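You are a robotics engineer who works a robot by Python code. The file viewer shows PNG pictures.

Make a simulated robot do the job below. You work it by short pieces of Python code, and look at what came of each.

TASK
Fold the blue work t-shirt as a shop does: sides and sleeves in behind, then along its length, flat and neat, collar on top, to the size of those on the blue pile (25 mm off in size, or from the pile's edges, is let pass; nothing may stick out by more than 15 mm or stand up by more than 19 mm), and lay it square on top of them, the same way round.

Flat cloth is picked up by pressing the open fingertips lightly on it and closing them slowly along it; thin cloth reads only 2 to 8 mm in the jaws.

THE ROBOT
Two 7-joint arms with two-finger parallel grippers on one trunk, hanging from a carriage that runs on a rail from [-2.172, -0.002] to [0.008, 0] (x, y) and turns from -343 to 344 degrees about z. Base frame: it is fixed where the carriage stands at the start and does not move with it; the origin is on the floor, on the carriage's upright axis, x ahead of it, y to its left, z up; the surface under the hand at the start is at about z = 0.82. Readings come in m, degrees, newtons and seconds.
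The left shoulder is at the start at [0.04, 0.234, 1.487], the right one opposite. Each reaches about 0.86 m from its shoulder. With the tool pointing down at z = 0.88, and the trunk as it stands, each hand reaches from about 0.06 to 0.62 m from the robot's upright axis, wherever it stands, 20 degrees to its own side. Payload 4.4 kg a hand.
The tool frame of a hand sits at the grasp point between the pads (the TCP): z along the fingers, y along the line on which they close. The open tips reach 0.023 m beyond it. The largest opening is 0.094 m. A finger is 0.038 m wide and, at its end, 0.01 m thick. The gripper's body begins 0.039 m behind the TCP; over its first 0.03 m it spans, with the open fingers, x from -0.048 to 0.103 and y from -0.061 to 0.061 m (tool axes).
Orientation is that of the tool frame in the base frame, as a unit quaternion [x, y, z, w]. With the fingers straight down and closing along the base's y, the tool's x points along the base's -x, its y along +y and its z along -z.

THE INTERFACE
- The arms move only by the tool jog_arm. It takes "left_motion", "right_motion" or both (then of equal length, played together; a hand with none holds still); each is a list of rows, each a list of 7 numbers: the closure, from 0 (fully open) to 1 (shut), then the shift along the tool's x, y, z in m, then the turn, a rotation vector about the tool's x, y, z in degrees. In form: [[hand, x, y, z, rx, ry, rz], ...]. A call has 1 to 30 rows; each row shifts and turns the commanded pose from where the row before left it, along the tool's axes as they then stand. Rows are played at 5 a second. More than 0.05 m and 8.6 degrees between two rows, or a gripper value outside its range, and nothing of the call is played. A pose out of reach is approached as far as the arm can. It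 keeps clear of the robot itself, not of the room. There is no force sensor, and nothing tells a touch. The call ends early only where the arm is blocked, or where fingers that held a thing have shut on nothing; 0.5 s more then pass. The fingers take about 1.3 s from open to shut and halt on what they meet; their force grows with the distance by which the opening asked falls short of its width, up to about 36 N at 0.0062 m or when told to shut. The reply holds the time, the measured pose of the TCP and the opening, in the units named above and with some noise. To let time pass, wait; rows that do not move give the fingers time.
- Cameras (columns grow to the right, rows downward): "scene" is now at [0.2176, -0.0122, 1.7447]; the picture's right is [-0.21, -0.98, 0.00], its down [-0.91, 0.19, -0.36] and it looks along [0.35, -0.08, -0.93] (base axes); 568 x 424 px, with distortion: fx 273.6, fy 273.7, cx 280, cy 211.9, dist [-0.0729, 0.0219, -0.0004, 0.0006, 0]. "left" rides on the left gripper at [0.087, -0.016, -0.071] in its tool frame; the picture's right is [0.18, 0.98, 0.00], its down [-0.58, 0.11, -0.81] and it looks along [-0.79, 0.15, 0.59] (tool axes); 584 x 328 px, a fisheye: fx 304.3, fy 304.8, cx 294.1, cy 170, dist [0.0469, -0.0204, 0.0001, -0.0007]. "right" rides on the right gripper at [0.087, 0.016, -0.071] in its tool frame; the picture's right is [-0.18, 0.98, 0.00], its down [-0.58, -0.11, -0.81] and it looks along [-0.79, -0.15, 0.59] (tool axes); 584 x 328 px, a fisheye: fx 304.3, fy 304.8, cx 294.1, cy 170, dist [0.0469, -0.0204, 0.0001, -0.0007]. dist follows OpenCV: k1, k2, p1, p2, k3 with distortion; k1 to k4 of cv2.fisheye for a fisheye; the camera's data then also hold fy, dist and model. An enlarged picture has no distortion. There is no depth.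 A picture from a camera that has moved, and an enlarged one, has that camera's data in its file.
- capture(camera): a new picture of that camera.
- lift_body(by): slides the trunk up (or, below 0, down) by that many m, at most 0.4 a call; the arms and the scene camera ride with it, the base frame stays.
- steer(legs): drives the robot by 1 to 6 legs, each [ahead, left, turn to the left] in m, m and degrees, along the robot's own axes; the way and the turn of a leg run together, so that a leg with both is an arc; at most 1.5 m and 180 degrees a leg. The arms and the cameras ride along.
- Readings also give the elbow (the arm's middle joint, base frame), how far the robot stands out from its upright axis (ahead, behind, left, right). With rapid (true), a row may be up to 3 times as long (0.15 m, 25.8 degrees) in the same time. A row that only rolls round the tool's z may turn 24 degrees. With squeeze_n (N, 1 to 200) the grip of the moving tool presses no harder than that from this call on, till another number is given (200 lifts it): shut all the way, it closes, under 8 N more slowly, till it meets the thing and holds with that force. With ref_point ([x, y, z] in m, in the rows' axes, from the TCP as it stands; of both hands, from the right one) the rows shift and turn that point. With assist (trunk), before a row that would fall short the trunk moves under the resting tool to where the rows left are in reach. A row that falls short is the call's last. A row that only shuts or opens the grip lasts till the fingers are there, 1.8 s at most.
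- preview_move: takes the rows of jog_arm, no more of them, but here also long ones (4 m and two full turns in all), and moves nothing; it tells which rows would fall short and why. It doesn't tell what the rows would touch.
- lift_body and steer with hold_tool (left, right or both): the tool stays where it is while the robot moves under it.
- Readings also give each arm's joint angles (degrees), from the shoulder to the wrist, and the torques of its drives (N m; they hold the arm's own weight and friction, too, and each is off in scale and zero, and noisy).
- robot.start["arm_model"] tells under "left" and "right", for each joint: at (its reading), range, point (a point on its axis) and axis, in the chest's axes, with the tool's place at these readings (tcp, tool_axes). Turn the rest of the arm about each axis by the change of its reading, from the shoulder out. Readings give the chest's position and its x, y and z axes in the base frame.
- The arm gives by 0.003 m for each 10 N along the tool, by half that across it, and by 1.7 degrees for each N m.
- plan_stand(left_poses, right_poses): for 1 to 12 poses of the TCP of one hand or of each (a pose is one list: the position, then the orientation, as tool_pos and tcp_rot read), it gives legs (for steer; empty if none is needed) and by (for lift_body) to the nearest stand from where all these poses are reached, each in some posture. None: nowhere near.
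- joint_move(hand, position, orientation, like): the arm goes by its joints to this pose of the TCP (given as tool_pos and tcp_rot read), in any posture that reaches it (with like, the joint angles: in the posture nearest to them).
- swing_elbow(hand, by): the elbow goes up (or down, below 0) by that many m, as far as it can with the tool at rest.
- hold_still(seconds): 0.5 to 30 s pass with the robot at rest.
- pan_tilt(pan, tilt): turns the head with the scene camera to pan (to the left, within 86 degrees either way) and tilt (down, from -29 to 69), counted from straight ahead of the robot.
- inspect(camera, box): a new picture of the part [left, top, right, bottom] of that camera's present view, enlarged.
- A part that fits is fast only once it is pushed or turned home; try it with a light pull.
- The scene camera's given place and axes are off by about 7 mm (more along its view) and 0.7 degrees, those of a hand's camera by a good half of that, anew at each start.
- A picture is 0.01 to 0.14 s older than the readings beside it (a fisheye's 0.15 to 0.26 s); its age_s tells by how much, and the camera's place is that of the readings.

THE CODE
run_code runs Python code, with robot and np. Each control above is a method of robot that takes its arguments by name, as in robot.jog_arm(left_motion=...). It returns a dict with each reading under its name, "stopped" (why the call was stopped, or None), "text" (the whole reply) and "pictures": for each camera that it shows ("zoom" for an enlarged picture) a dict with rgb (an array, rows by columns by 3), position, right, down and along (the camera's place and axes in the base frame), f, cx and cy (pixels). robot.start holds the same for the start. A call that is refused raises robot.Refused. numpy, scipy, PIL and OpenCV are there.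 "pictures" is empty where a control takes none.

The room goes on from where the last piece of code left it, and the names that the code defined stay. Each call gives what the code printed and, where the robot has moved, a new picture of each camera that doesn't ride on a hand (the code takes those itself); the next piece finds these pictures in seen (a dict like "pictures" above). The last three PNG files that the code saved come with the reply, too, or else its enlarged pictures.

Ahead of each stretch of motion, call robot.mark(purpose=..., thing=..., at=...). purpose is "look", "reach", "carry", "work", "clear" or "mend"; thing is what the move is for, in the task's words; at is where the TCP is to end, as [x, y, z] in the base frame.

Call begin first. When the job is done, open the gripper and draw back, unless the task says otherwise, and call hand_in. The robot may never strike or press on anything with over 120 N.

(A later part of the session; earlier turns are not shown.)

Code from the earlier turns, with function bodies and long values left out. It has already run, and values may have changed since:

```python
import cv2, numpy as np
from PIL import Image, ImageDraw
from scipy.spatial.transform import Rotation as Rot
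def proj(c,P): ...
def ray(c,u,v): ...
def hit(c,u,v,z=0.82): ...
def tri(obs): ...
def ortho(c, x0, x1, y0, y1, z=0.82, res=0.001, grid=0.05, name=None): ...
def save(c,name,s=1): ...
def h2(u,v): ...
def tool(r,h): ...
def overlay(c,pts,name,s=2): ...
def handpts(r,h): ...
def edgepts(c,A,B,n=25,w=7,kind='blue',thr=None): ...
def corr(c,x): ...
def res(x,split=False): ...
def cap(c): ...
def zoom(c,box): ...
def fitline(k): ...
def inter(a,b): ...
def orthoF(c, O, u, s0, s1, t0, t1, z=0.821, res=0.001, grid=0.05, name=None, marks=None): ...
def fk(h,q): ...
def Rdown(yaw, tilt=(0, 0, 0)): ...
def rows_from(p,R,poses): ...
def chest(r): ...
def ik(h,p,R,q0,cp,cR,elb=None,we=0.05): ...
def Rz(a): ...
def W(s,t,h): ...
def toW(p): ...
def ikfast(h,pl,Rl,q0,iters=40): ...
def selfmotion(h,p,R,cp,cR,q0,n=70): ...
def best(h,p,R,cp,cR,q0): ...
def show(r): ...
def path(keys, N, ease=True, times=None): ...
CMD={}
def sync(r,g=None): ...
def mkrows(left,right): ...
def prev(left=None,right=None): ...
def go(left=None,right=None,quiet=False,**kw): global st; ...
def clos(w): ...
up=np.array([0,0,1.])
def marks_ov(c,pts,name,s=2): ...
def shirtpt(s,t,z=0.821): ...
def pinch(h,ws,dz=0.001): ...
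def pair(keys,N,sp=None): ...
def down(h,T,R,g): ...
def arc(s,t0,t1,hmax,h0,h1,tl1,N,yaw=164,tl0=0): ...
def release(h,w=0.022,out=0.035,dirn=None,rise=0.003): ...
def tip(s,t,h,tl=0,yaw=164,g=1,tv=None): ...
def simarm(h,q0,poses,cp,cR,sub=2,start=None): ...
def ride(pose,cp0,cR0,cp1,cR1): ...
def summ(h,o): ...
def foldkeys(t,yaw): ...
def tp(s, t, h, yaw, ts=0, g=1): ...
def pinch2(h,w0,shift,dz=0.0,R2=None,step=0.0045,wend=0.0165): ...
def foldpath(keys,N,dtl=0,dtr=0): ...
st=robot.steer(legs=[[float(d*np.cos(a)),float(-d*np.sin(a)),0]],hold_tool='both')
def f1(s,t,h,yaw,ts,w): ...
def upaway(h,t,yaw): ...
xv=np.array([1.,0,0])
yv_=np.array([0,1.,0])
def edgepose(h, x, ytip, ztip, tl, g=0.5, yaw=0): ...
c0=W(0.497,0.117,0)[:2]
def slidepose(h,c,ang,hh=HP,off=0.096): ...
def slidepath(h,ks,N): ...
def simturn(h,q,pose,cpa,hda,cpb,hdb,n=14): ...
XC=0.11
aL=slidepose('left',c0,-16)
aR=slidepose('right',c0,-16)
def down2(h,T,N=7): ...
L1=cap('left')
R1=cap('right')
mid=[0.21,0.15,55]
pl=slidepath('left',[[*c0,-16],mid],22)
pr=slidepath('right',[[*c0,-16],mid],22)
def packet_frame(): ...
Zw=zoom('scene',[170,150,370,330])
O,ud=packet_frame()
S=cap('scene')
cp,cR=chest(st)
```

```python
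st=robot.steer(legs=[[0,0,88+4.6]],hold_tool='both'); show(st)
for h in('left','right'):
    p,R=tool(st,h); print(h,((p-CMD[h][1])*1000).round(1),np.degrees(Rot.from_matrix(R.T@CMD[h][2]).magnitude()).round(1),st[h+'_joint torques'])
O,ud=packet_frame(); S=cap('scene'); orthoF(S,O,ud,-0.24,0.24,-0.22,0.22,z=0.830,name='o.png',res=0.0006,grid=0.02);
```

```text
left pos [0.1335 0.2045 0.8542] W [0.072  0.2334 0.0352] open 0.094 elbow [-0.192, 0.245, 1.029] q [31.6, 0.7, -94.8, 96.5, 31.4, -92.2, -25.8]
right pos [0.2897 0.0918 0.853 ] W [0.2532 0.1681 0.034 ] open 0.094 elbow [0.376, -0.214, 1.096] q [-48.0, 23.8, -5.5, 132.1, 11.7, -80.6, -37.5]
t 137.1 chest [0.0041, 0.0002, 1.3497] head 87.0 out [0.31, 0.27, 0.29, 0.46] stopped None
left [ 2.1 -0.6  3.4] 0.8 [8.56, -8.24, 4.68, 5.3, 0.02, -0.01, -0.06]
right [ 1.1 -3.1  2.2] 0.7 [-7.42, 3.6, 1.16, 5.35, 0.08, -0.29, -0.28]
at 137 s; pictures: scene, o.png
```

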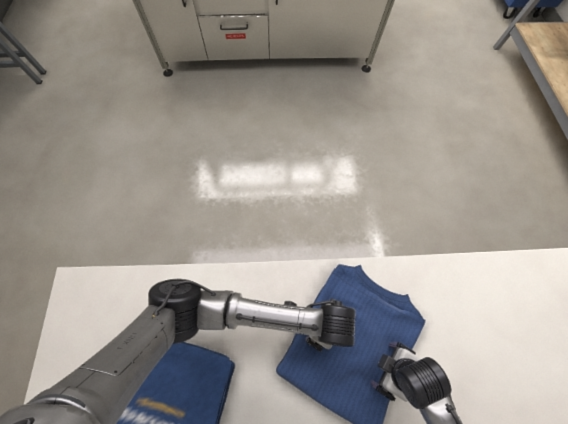

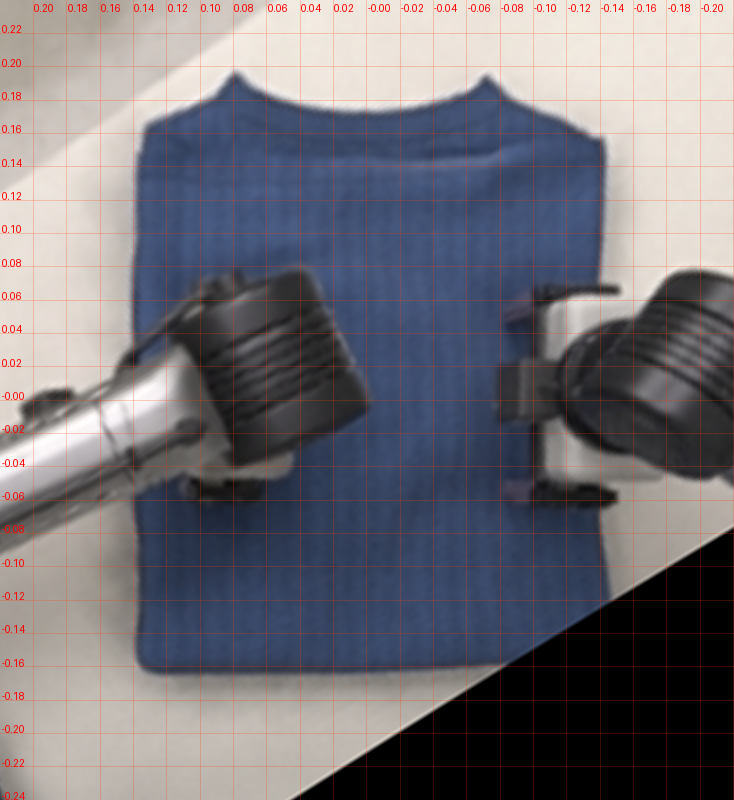

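```python
ks=[mid,[0.15,0.185,75],[XC,0.243,90]]
pl=slidepath('left',ks,13); pr=slidepath('right',ks,13); prev(pl,pr)
robot.mark(purpose='carry',thing='folded t-shirt: slide it to the table edge',at=list(map(float,pr[-1][1])))
go(pl,pr)
Zw=zoom('scene',[230,200,430,380]); save(Zw,'z.png',2); orthoF(Zw,[0,0],[0,1],0.03,0.48,-0.32,0.1,z=0.826,name='o.png',res=0.0006,grid=0.02);
L1=cap('left'); R1=cap('right')
Image.fromarray(cv2.resize(np.vstack([L1['rgb'],R1['rgb']]),None,fx=1.7,fy=1.7,interpolation=cv2.INTER_CUBIC)).save('a.png')
```

```text
left_motion 13 max step 0.015 rot 3.9
right_motion 13 max step 0.020 rot 3.9
every row is in reach
left err mm [ 2.7 -0.2  3.3] deg 0.8
right err mm [ 2.3 -3.1  3.7] deg 0.6
left pos [0.0167 0.2428 0.8541] W [-0.0509  0.238   0.0351] open 0.094 elbow [-0.31, 0.216, 1.022] q [25.3, 18.7, -83.3, 109.8, 27.3, -93.6, -2.9]
right pos [0.2083 0.2399 0.8545] W [0.1341 0.288  0.0355] open 0.094 elbow [0.372, -0.044, 1.005] q [-15.2, 23.3, -26.6, 122.0, 12.9, -97.0, -58.2]
t 140.0 chest [0.0041, -0.0001, 1.3501] head 87.0 out [0.31, 0.1, 0.38, 0.45] stopped None
at 141 s; pictures: scene, z.png, o.png, a.png
```

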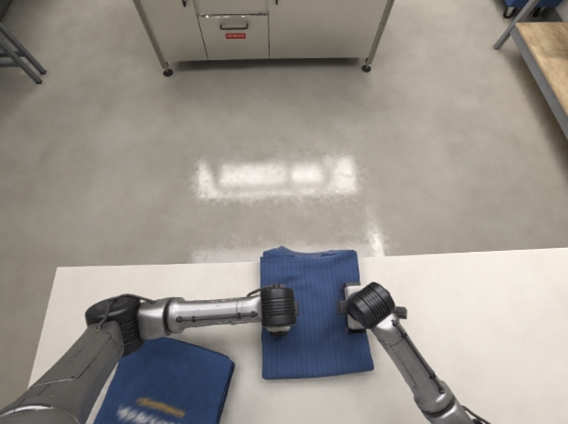

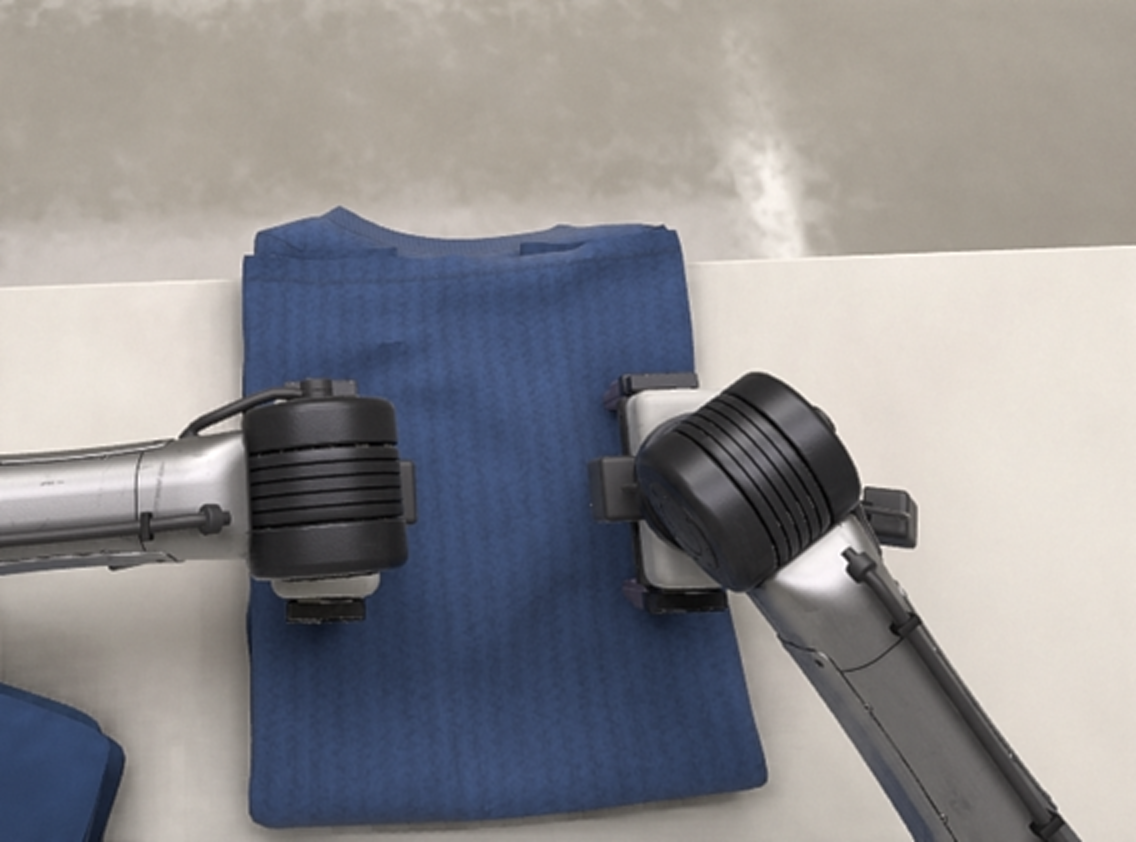

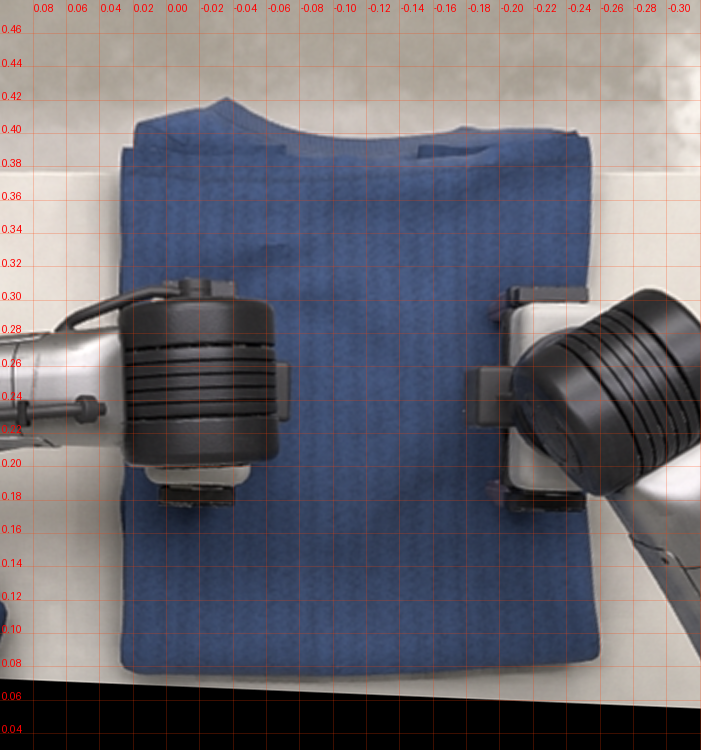

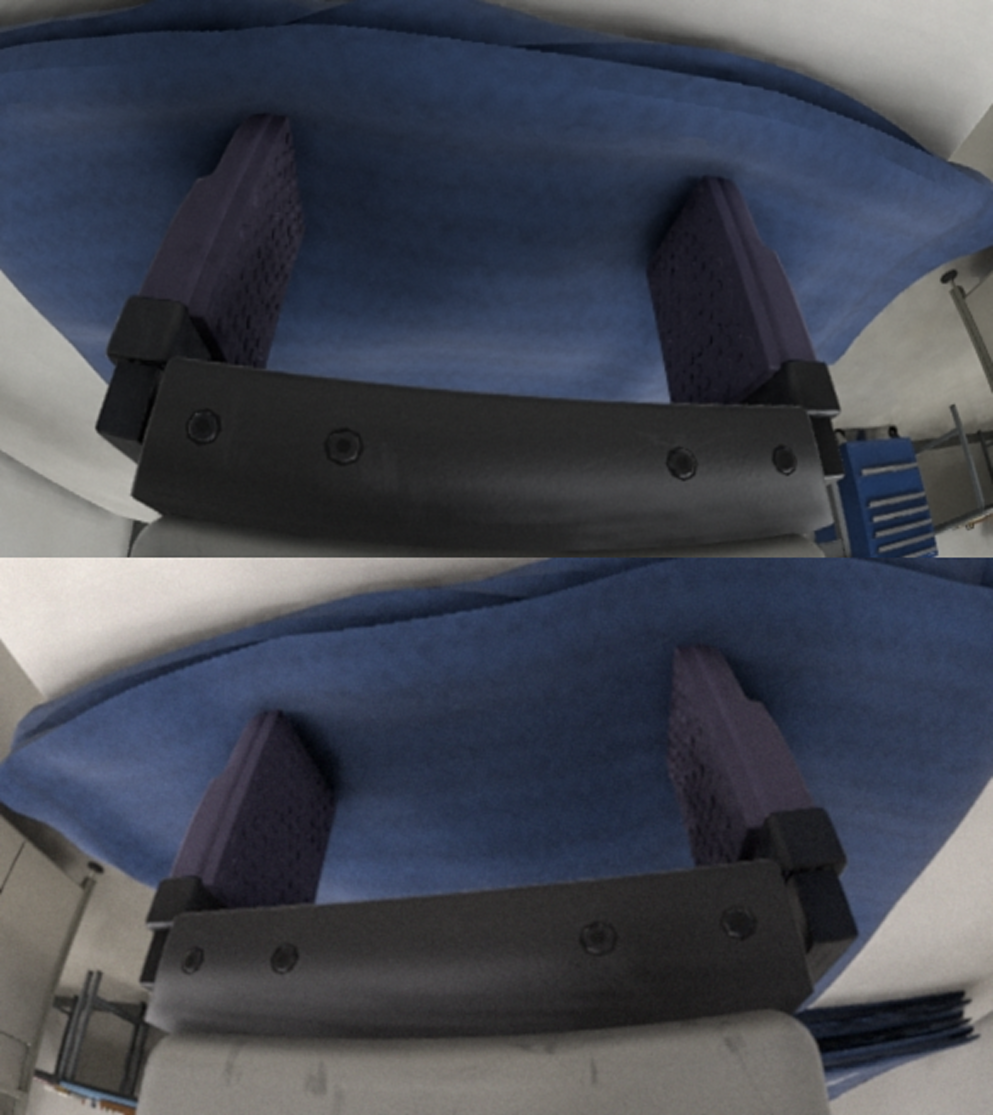

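```python
YE=0.378
def low(h,x,y,z,tl,w):
    # pose from the tip of the lower (outer) finger's pad
    R=Rdown(180 if h=='left' else 0,xv*-tl); a=np.radians(tl); yu=np.array([0,-np.cos(a),np.sin(a)])
    return (clos(w),np.array([x,y,z])+yu*w/2-R[:,2]*0.023,R)
XG={'left':0.002,'right':0.231}
cp,cR=chest(st)
def shifted(ps,d): return [(g,p+np.array(d),R) for g,p,R in ps]
for dz in (0.07,0.10):
  print('--- dz',dz)
  for h in('left','right'):
    x=XG[h]; s0=CMD[h]
    ps=path([s0,(0,s0[1]+up*0.05,s0[2]),low(h,x,0.39,0.92,28,0.094),low(h,x,0.435,0.80+dz,58,0.094)],16)
    o=simarm(h,st[h+'_joint angles'],ps,cp,cR); print('E',summ(h,o),o[-1][2][3].round(2))
    cp2=cp-up*dz
    ps=path([low(h,x,0.435,0.80,58,0.094),low(h,x,0.382,0.785,58,0.094),low(h,x,0.382,0.82,58,0.094),low(h,x,0.365,0.83,58,0.012)],10)
    o=simarm(h,o[-1][0],ps,cp2,cR); print('F',summ(h,o),o[-1][2][3].round(2))
    ps=path([low(h,x,0.365,0.83,58,0.012),low(h,x,0.36,0.90,35,0.012),low(h,x,0.34,1.0,0,0.012),low(h,x,0.34,1.05,-15,0.012)],14)
    o=simarm(h,o[-1][0],ps,cp2,cR); print('G',summ(h,o),o[-1][2][3].round(2))
```

```text
--- dz 0.07
E left err 0.000 elbow ymin 0.215 zmin 1.02 margins [ 91  27  64  27  70   1 134] end q [  50    4  -72   51   94 -114  -38] [-0.21  0.34  1.11]
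F left err 0.000 elbow ymin 0.319 zmin 1.02 margins [110  28  75  50  67   2 135] end q [  45    9  -72   65   94 -111  -30] [-0.25  0.32  1.02]
G left err 0.000 elbow ymin 0.323 zmin 1.02 margins [104  33  67  10  70   1 144] end q [  66   17  -80  134   60 -114   20] [-0.29  0.39  1.14]
E right err 0.000 elbow ymin -0.039 zmin 1.00 margins [ 52  45  61  15  64   1 113] end q [  56   24  -86   60  100 -114  -54] [0.38 0.31 1.15]
F right err 0.000 elbow ymin 0.287 zmin 1.07 margins [115  48  61  59  61   2 119] end q [  52   30  -86   73  101 -110  -47] [0.42 0.29 1.07]
G right err 0.035 elbow ymin 0.225 zmin 1.08 margins [ 97  54  61   4  63   5 126] end q [ 73  56 -84 140  63 -90 -10] [0.55 0.24 1.22]
--- dz 0.1
E left err 0.000 elbow ymin 0.215 zmin 1.02 margins [ 91  30  64  27  65   1 139] end q [  52    7  -73   57   99 -114  -33] [-0.23  0.35  1.12]
F left err 0.000 elbow ymin 0.330 zmin 1.00 margins [112  31  73  57  62   2 140] end q [  47   11  -73   70   99 -111  -25] [-0.26  0.33  1.  ]
G left err 0.000 elbow ymin 0.334 zmin 1.00 margins [ 99  35  69   9  65   1 148] end q [  71   17  -78  135   67 -114   23] [-0.29  0.4   1.14]
E right err 0.000 elbow ymin -0.039 zmin 1.00 margins [ 52  45  59  15  59   1 113] end q [  59   27  -88   65  105 -114  -50] [0.4  0.32 1.17]
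F right err 0.000 elbow ymin 0.292 zmin 1.06 margins [112  51  58  61  56   2 123] end q [  56   33  -88   78  106 -110  -44] [0.43 0.29 1.06]
G right err 0.033 elbow ymin 0.233 zmin 1.07 margins [ 91  56  59   2  59   6 129] end q [ 79  57 -83 142  70 -91  -9] [0.55 0.24 1.21]
at 141 s; pictures: none, as the robot has not moved
```

```python
dz=0.07; P={}
for h,d in(('left',0.008),('right',0.005)):
    g,p,R=CMD[h]; R2=Rz(-0.9)@R; p1=p+yv_*d
    pre=[(g,p+yv_*d*0.5,Rz(-0.45)@R),(g,p1,R2),(g,p1+up*0.006,R2)]
    P[h]=pre+path([pre[-1],(0,p1+up*0.05,R2),low(h,XG[h],0.39,0.92,28,0.094),low(h,XG[h],0.435,0.80+dz,58,0.094)],16)
prev(P['left'],P['right'])
```

```text
left_motion 19 max step 0.025 rot 6.6
right_motion 19 max step 0.025 rot 6.8
every row is in reach
at 141 s; pictures: scene
```

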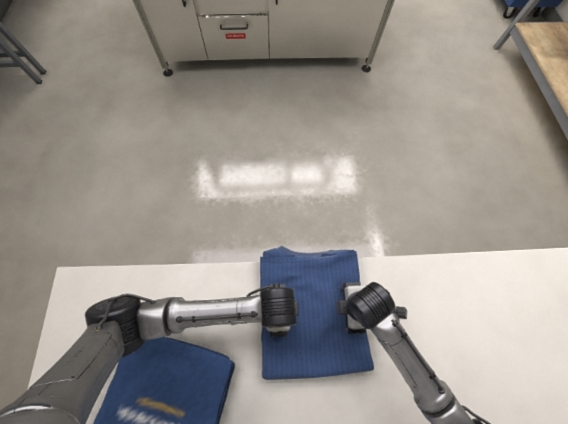

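```python
robot.mark(purpose='reach',thing='folded t-shirt, collar end at the table edge',at=list(map(float,low('right',XG['right'],0.37,0.828,58,0.012)[1])))
go(P['left'],P['right'])
L1=cap('left'); R1=cap('right')
Image.fromarray(cv2.resize(np.vstack([L1['rgb'],R1['rgb']]),None,fx=1.7,fy=1.7,interpolation=cv2.INTER_CUBIC)).save('a.png')
Zw=zoom('scene',[230,200,430,380]); orthoF(Zw,[0,0],[0,1],0.03,0.48,-0.32,0.1,z=0.826,name='o.png',res=0.0006,grid=0.02);
```

```text
left err mm [4.9 0.  3.6] deg 0.6
right err mm [ 4.7 -3.1  4.3] deg 0.9
left pos [0.0069 0.4296 0.9256] W [-0.1118  0.4149  0.1066] open 0.094 elbow [-0.214, 0.362, 1.137] q [55.1, 5.0, -84.8, 50.8, 105.5, -108.1, -39.1]
right pos [0.2357 0.4265 0.9263] W [0.109  0.4749 0.1073] open 0.094 elbow [0.39, 0.307, 1.147] q [54.2, 25.9, -82.4, 62.1, 98.9, -115.1, -52.4]
t 145.1 chest [0.004, -0.0001, 1.3492] head 87.0 out [0.64, 0.09, 0.31, 0.44] stopped None
at 145 s; pictures: scene, a.png, o.png
```

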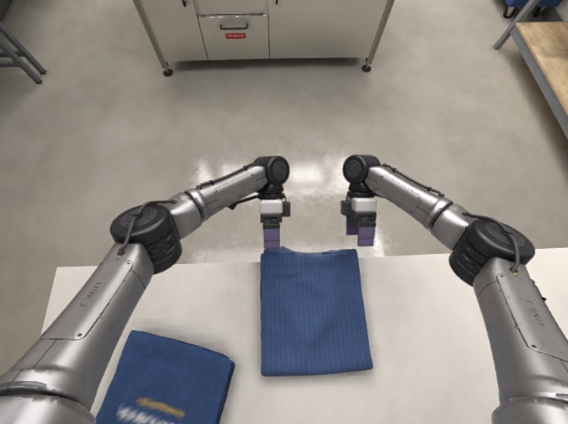

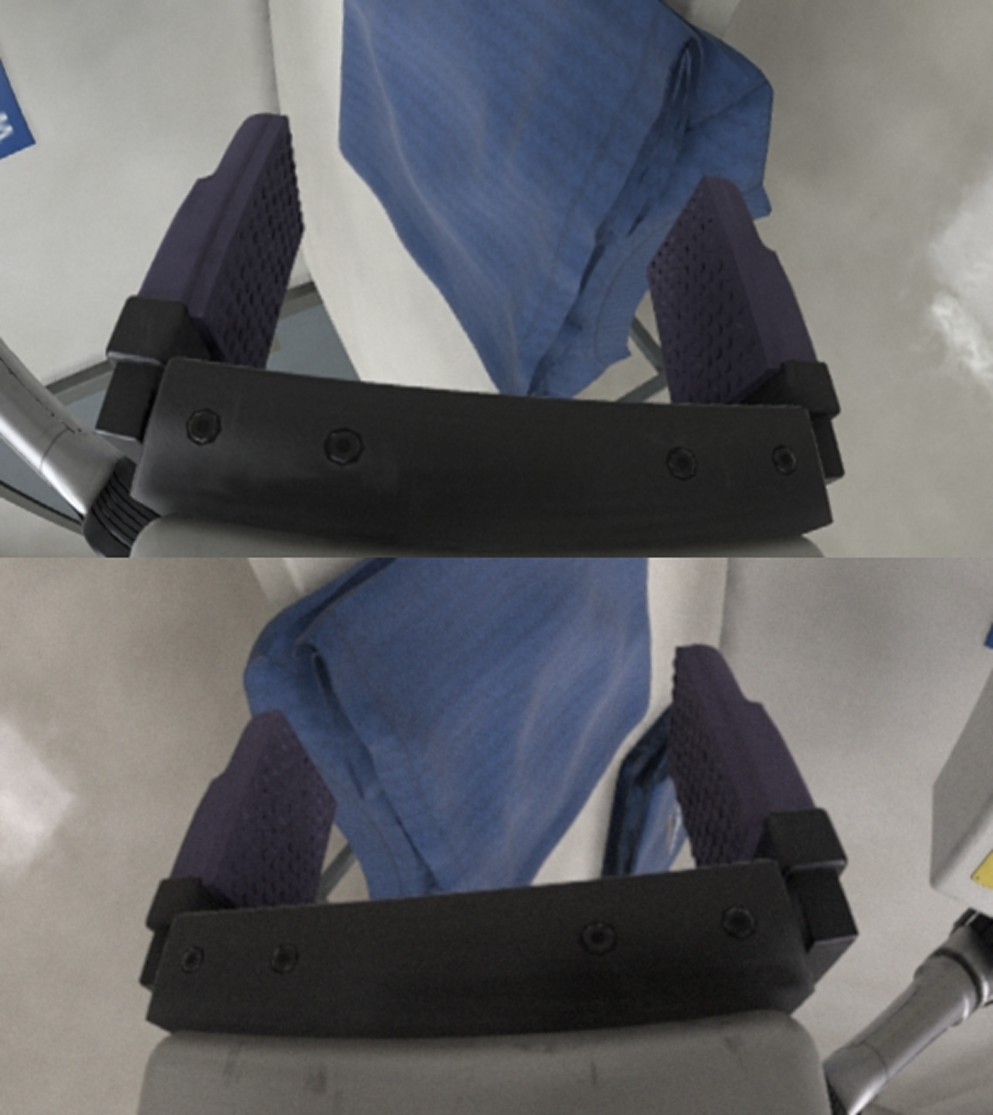

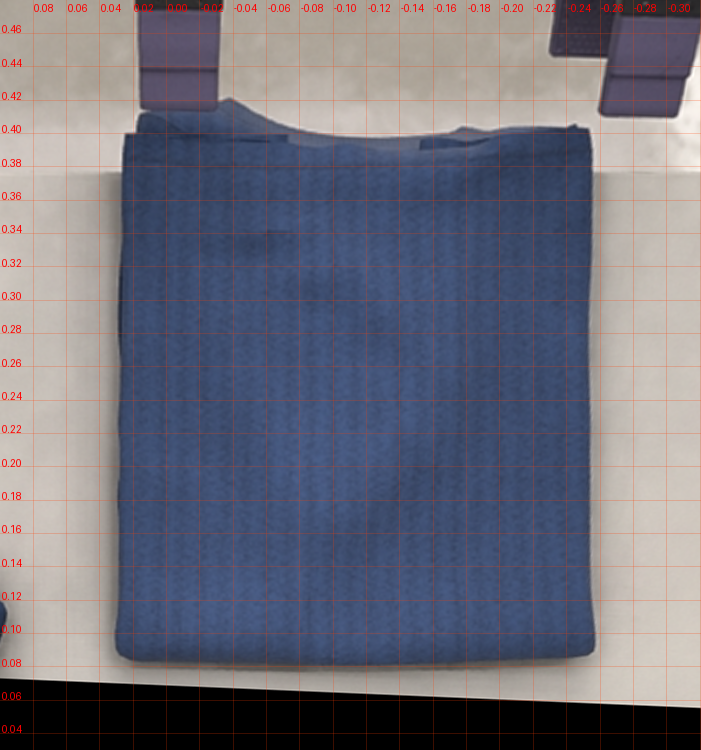

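```python
Zc=zoom('scene',[250,215,390,290]); ZP2=zoom('scene',[90,315,250,424])
st=robot.lift_body(by=-0.07); show(st); sync(st)
L2=cap('left'); R2=cap('right'); save(L2,'a.png',2); save(R2,'b.png',2); save(Zc,'z.png',2)
```

```text
left pos [0.0066 0.431  0.8562] W [-0.1125  0.4161  0.0372] open 0.094 elbow [-0.213, 0.362, 1.068] q [55.2, 4.9, -84.9, 50.5, 105.4, -108.1, -39.4]
right pos [0.2358 0.4269 0.8565] W [0.109  0.4754 0.0375] open 0.094 elbow [0.39, 0.307, 1.078] q [54.0, 25.8, -82.2, 62.1, 98.6, -115.1, -52.5]
t 146.5 chest [0.0039, 0.0003, 1.2803] head 87.0 out [0.64, 0.09, 0.31, 0.44] stopped None
at 146 s; pictures: scene, a.png, b.png, z.png
```

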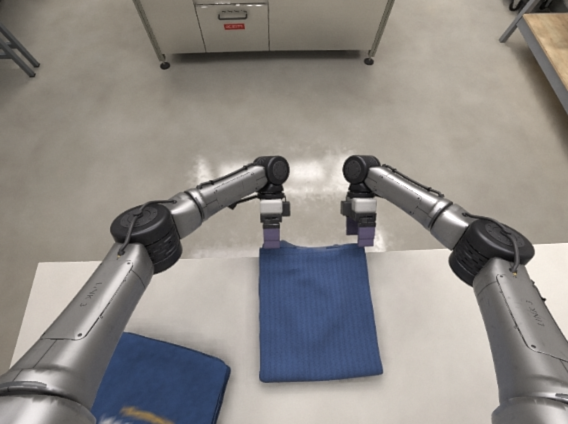

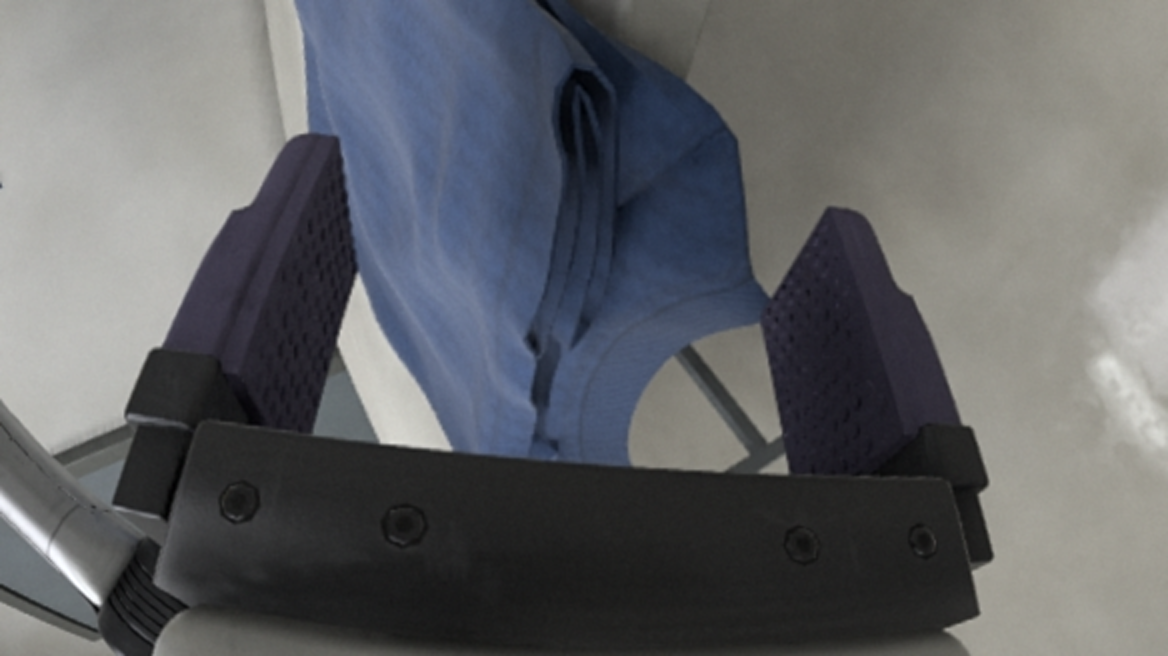

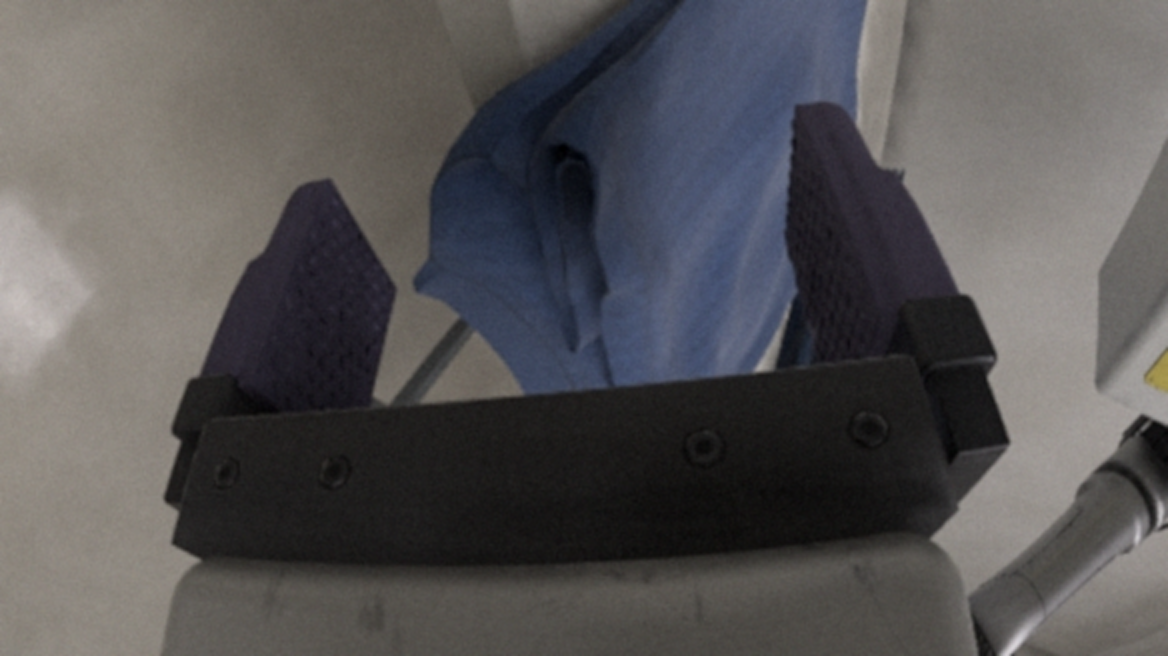

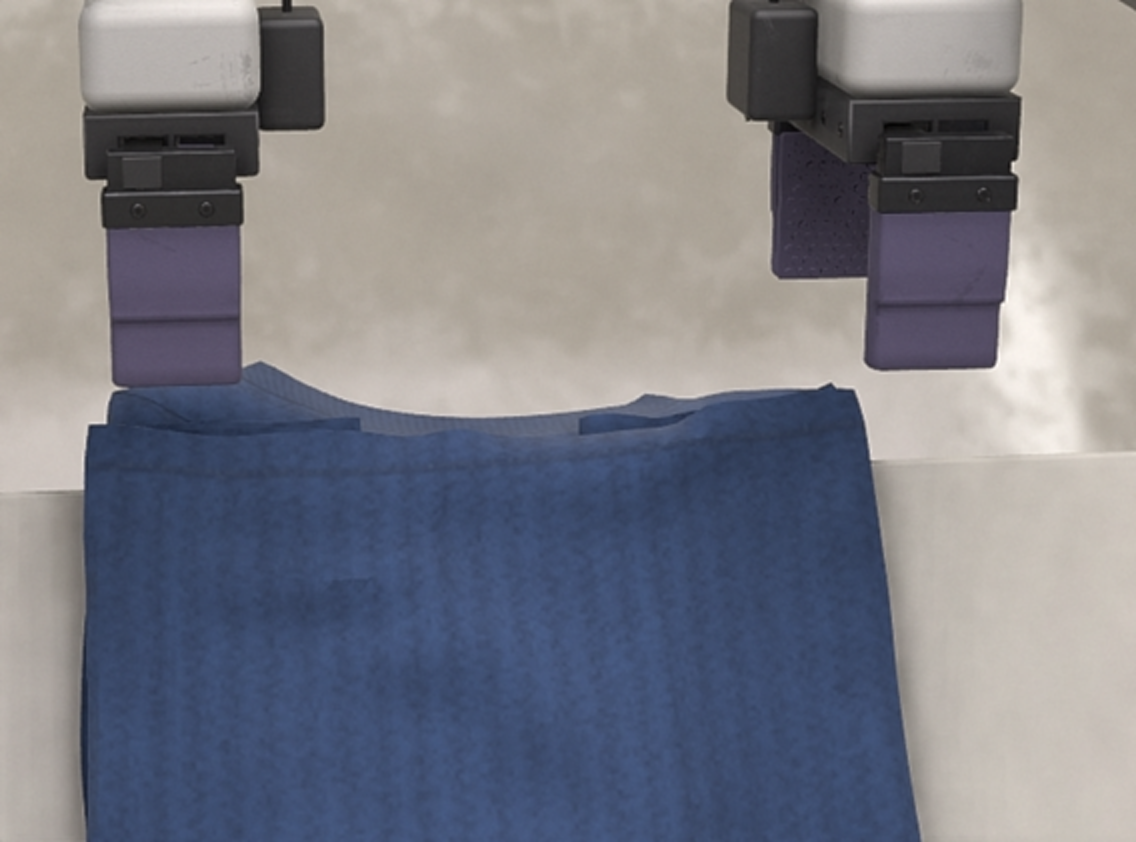

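```python
def h17(u,v,second=False): return (u+0.5)/1.7-0.5,(v+0.5)/1.7-0.5-(328 if second else 0)
obs={'L corner':[(L2,*h2(737,138)),(L1,*h17(771,86)),(Zc,*h2(115,391))],'L neck':[(L1,*h17(771,212)),(Zc,*h2(261,362))],'L seam':[(L2,*h2(752,278)),(L1,*h17(763,183))],
'L hem':[(L2,*h2(578,68)),(Zc,*h2(89,425)),(L1,*h17(692,38))],'R neck':[(R2,*h2(415,285)),(Zc,*h2(645,395))],'R neck b':[(R2,*h2(415,285)),(L1,*h17(629,357))],'R corner':[(R2,*h2(490,157)),(Zc,*h2(831,384))],'R hem':[(R2,*h2(566,145)),(Zc,*h2(855,390))]}
for k,o in obs.items():
    Pt,e=tri(o); print(k,Pt,e)
def hitx(c,u,v,x):
    d=ray(c,u,v); return c['position']+d*(x-c['position'][0])/d[0]
for uv in [(490,100),(450,150),(432,190),(431,255)]: print(uv,[hitx(R2,*h2(*uv),x)[1:].round(4) for x in(0.25,0.235,0.215,0.195)])
def hity(c,u,v,y):
    d=ray(c,u,v); return c['position']+d*(y-c['position'][1])/d[1]
print('table face',hity(L2,*h2(700,30),0.379),hity(L2,*h2(628,20),0.379),hity(R2,*h2(450,40),0.379),hity(R2,*h2(517,35),0.379))
print('edge at z .82',hit(L2,*h2(628,20),0.8196),hit(R2,*h2(517,35),0.8196),hit(Zc,*h2(40,491),0.8196),hit(Zc,*h2(1000,456),0.8196))
save(zoom('left',[240,0,440,180]),'a.png',2); save(zoom('right',[150,0,350,200]),'b.png',2)
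```

```text
L corner [-0.0159  0.4154  0.813 ] [array([-0.1, -3. ]), array([-0.1,  2.4]), array([-0.3, -0. ])]
L neck [0.0391 0.432  0.782 ] [array([0.1, 0.9]), array([-0.6,  0.7])]
L seam [0.0197 0.4287 0.8028] [array([-0.8, -1.9]), array([0.6, 1.5])]
L hem [-0.0243  0.3964  0.842 ] [array([ 1.2, -1.3]), array([-0.4, -0.2]), array([-1.2,  1. ])]
R neck [0.1877 0.4164 0.774 ] [array([ 0.2, -0.5]), array([-0.4, -0.4])]
R neck b [0.1904 0.4171 0.7773] [array([ 1.3, -0.9]), array([0.7, 0.5])]
R corner [0.2454 0.4069 0.8227] [array([ 0.7, -2.6]), array([-1.3, -1.1])]
R hem [0.2483 0.4006 0.8399] [array([ 1.1, -3.7]), array([-1.9, -1.5])]
(490, 100) [array([0.3951, 0.8146]), array([0.3775, 0.7945]), array([0.354 , 0.7678]), array([0.3305, 0.7411])]
(450, 150) [array([0.4135, 0.8178]), array([0.3997, 0.7985]), array([0.3813, 0.7727]), array([0.3629, 0.7469])]
(432, 190) [array([0.4252, 0.823 ]), array([0.4138, 0.8048]), array([0.3987, 0.7804]), array([0.3836, 0.756 ])]
(431, 255) [array([0.4392, 0.8355]), array([0.4308, 0.8199]), array([0.4196, 0.799 ]), array([0.4084, 0.7781])]
table face [-0.0198  0.379   0.794 ] [-0.024   0.379   0.8182] [0.2551 0.379  0.7891] [0.2582 0.379  0.8132]
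edge at z .82 [-0.0249  0.3807  0.8196] [0.2624 0.3856 0.8196] [-0.043   0.3781  0.8196] [0.305  0.378  0.8196]
at 146 s; pictures: a.png, b.png
```

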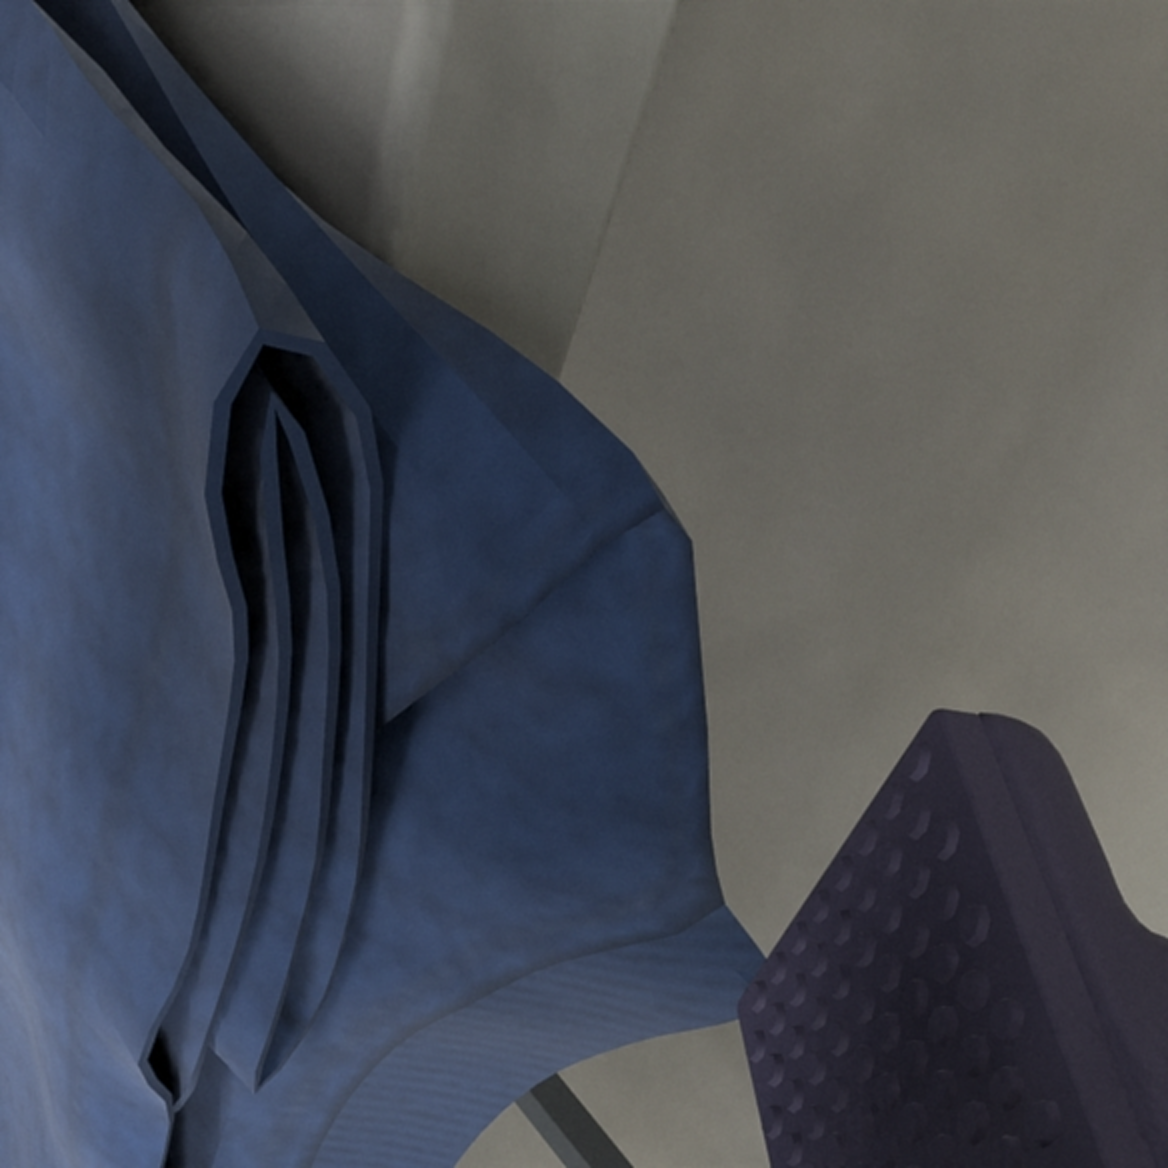

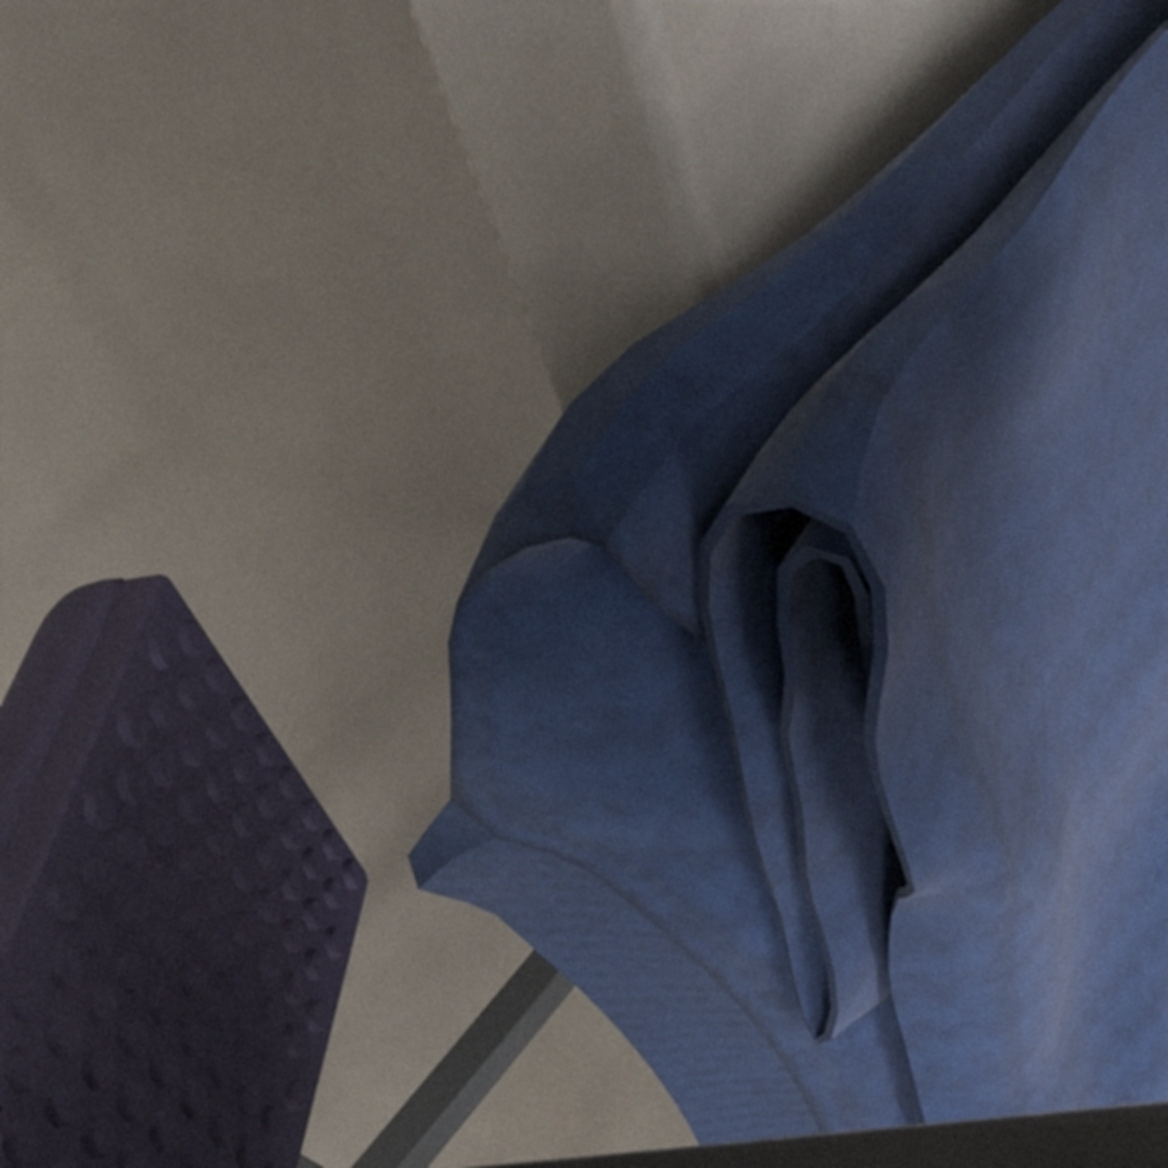

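```python
XG={'left':0.003,'right':0.2315}
kl=[(0.437,0.799),(0.432,0.794),(0.418,0.786),(0.403,0.778),(0.392,0.773),(0.391,0.779),(0.392,0.790),(0.394,0.802),(0.393,0.813),(0.388,0.822),(0.382,0.827),(0.377,0.829)]
kr=[(0.432,0.799),(0.427,0.793),(0.414,0.784),(0.400,0.776),(0.389,0.771),(0.390,0.778),(0.393,0.790),(0.396,0.802),(0.395,0.813),(0.389,0.822),(0.382,0.827),(0.377,0.829)]
pl=[low('left',XG['left'],y,z,57,0.094) for y,z in kl]; pr=[low('right',XG['right'],y,z,57,0.094) for y,z in kr]
prev(pl,pr)
robot.mark(purpose='reach',thing='folded t-shirt, collar end at the table edge',at=list(map(float,pr[-1][1])))
go(pl,pr)
L2=cap('left'); R2=cap('right'); save(L2,'a.png',2); save(R2,'b.png',2); save(zoom('scene',[240,200,400,290]),'z.png',2)
```

```text
left_motion 12 max step 0.017 rot 1.0
right_motion 12 max step 0.016 rot 1.1
every row is in reach
left err mm [-0.1 -0.4 -0.5] deg 0.3
right err mm [ 0.3  0.2 -0.4] deg 0.3
left pos [0.0029 0.3703 0.8804] W [-0.0993  0.3568  0.0614] open 0.094 elbow [-0.271, 0.35, 1.055] q [52.3, 13.7, -83.4, 74.1, 106.8, -103.4, -24.7]
right pos [0.2318 0.3709 0.8805] W [0.1206 0.4204 0.0615] open 0.094 elbow [0.438, 0.305, 1.121] q [62.0, 34.0, -98.2, 81.7, 110.8, -103.6, -43.8]
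t 149.4 chest [0.0039, -0.0, 1.2794] head 87.0 out [0.58, 0.09, 0.37, 0.49] stopped None
at 150 s; pictures: scene, a.png, b.png, z.png
```

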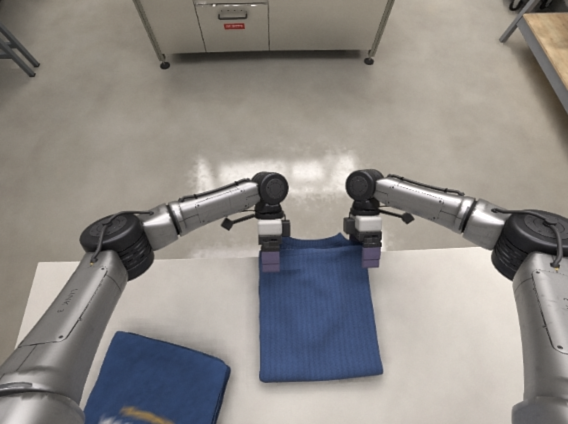

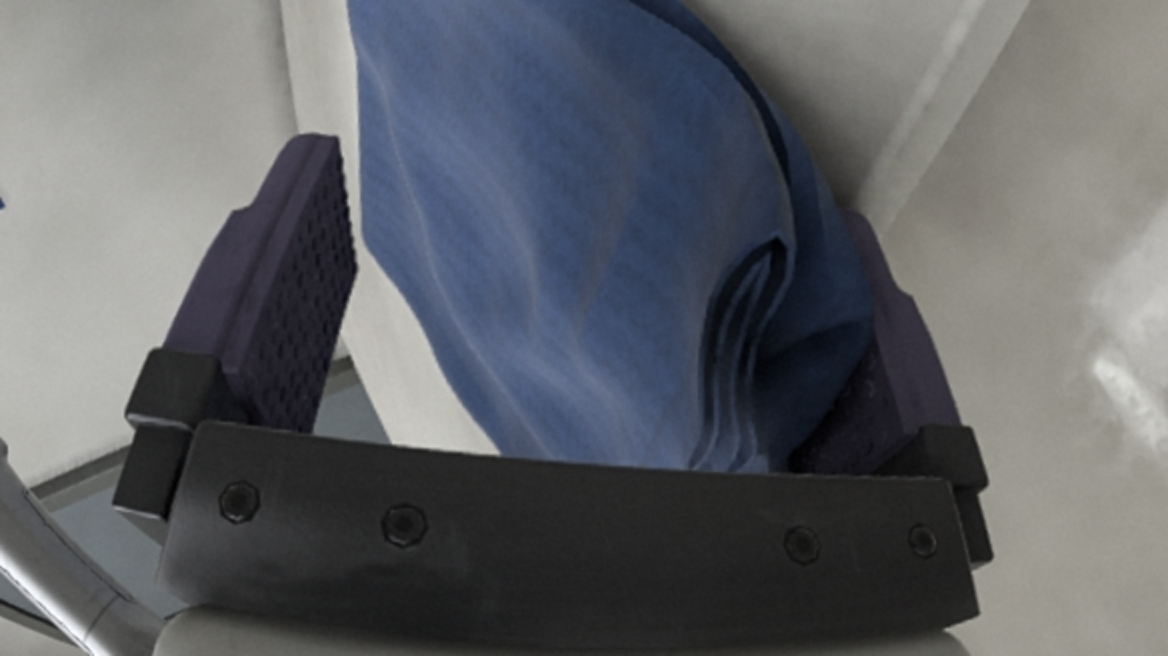

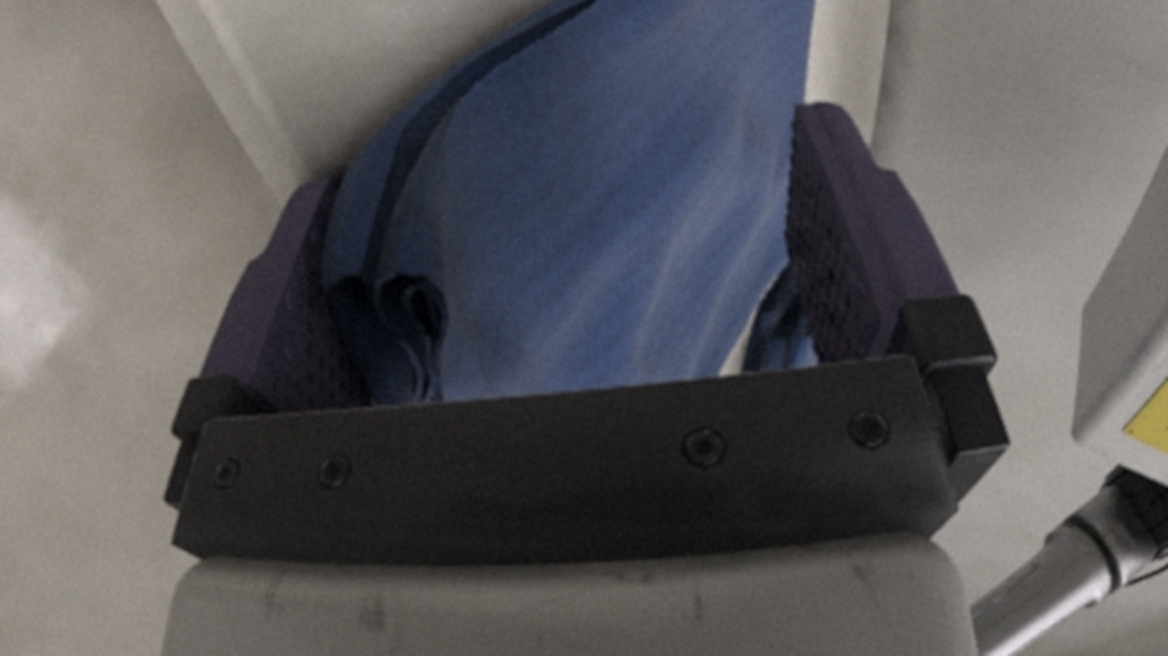

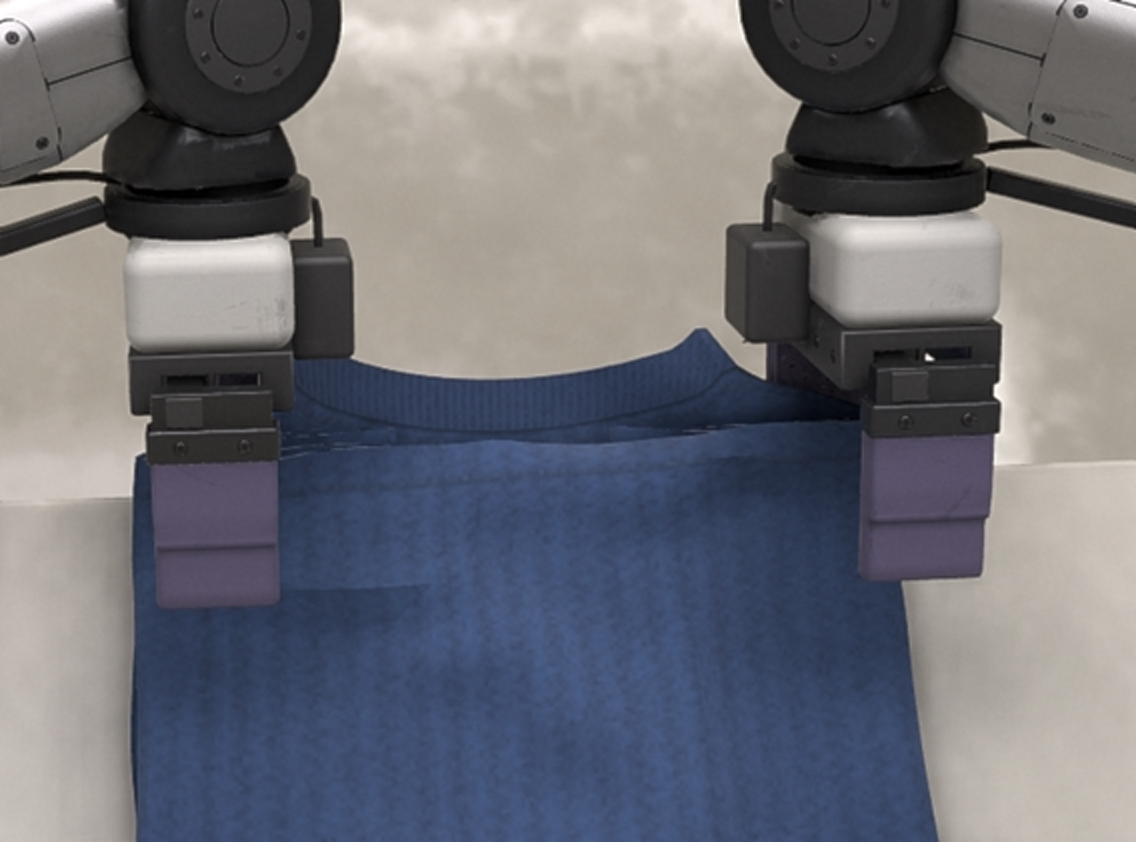

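```python
robot.mark(purpose='carry',thing='folded t-shirt: grip its collar end',at=list(map(float,low('right',XG['right'],0.375,0.831,57,0.008)[1])))
wa=[0.090,0.080,0.069,0.058,0.047,0.036,0.025,0.015,0.009,0.009]
wg=[0.080,0.069,0.058,0.047,0.036,0.025,0.016,0.0,0.0,0.0]
def closing(h): return [(clos(g),)+low(h,XG[h],0.377-0.0003*i,0.829+0.0003*i,57,w)[1:] for i,(w,g) in enumerate(zip(wa,wg))]
go(closing('left'),closing('right'))
save(zoom('left',[180,0,420,230]),'a.png',2); save(zoom('right',[160,0,400,230]),'b.png',2); save(zoom('scene',[240,200,400,390]),'z.png',2)
```

```text
left err mm [ 0.  -0.6 -1.1] deg 0.4
right err mm [ 0.3  0.4 -0.6] deg 0.4
left pos [0.003  0.3905 0.8469] W [-0.1048  0.3762  0.0279] open 0.0078 elbow [-0.246, 0.349, 1.05] q [51.6, 9.9, -84.1, 63.0, 104.2, -104.1, -32.5]
right pos [0.2318 0.3915 0.8474] W [0.1149 0.4402 0.0284] open 0.0081 elbow [0.411, 0.313, 1.104] q [59.9, 29.2, -98.3, 70.8, 108.8, -104.4, -49.9]
t 151.6 chest [0.004, -0.0, 1.2794] head 87.0 out [0.6, 0.09, 0.34, 0.47] stopped None
at 152 s; pictures: scene, a.png, b.png, z.png
```

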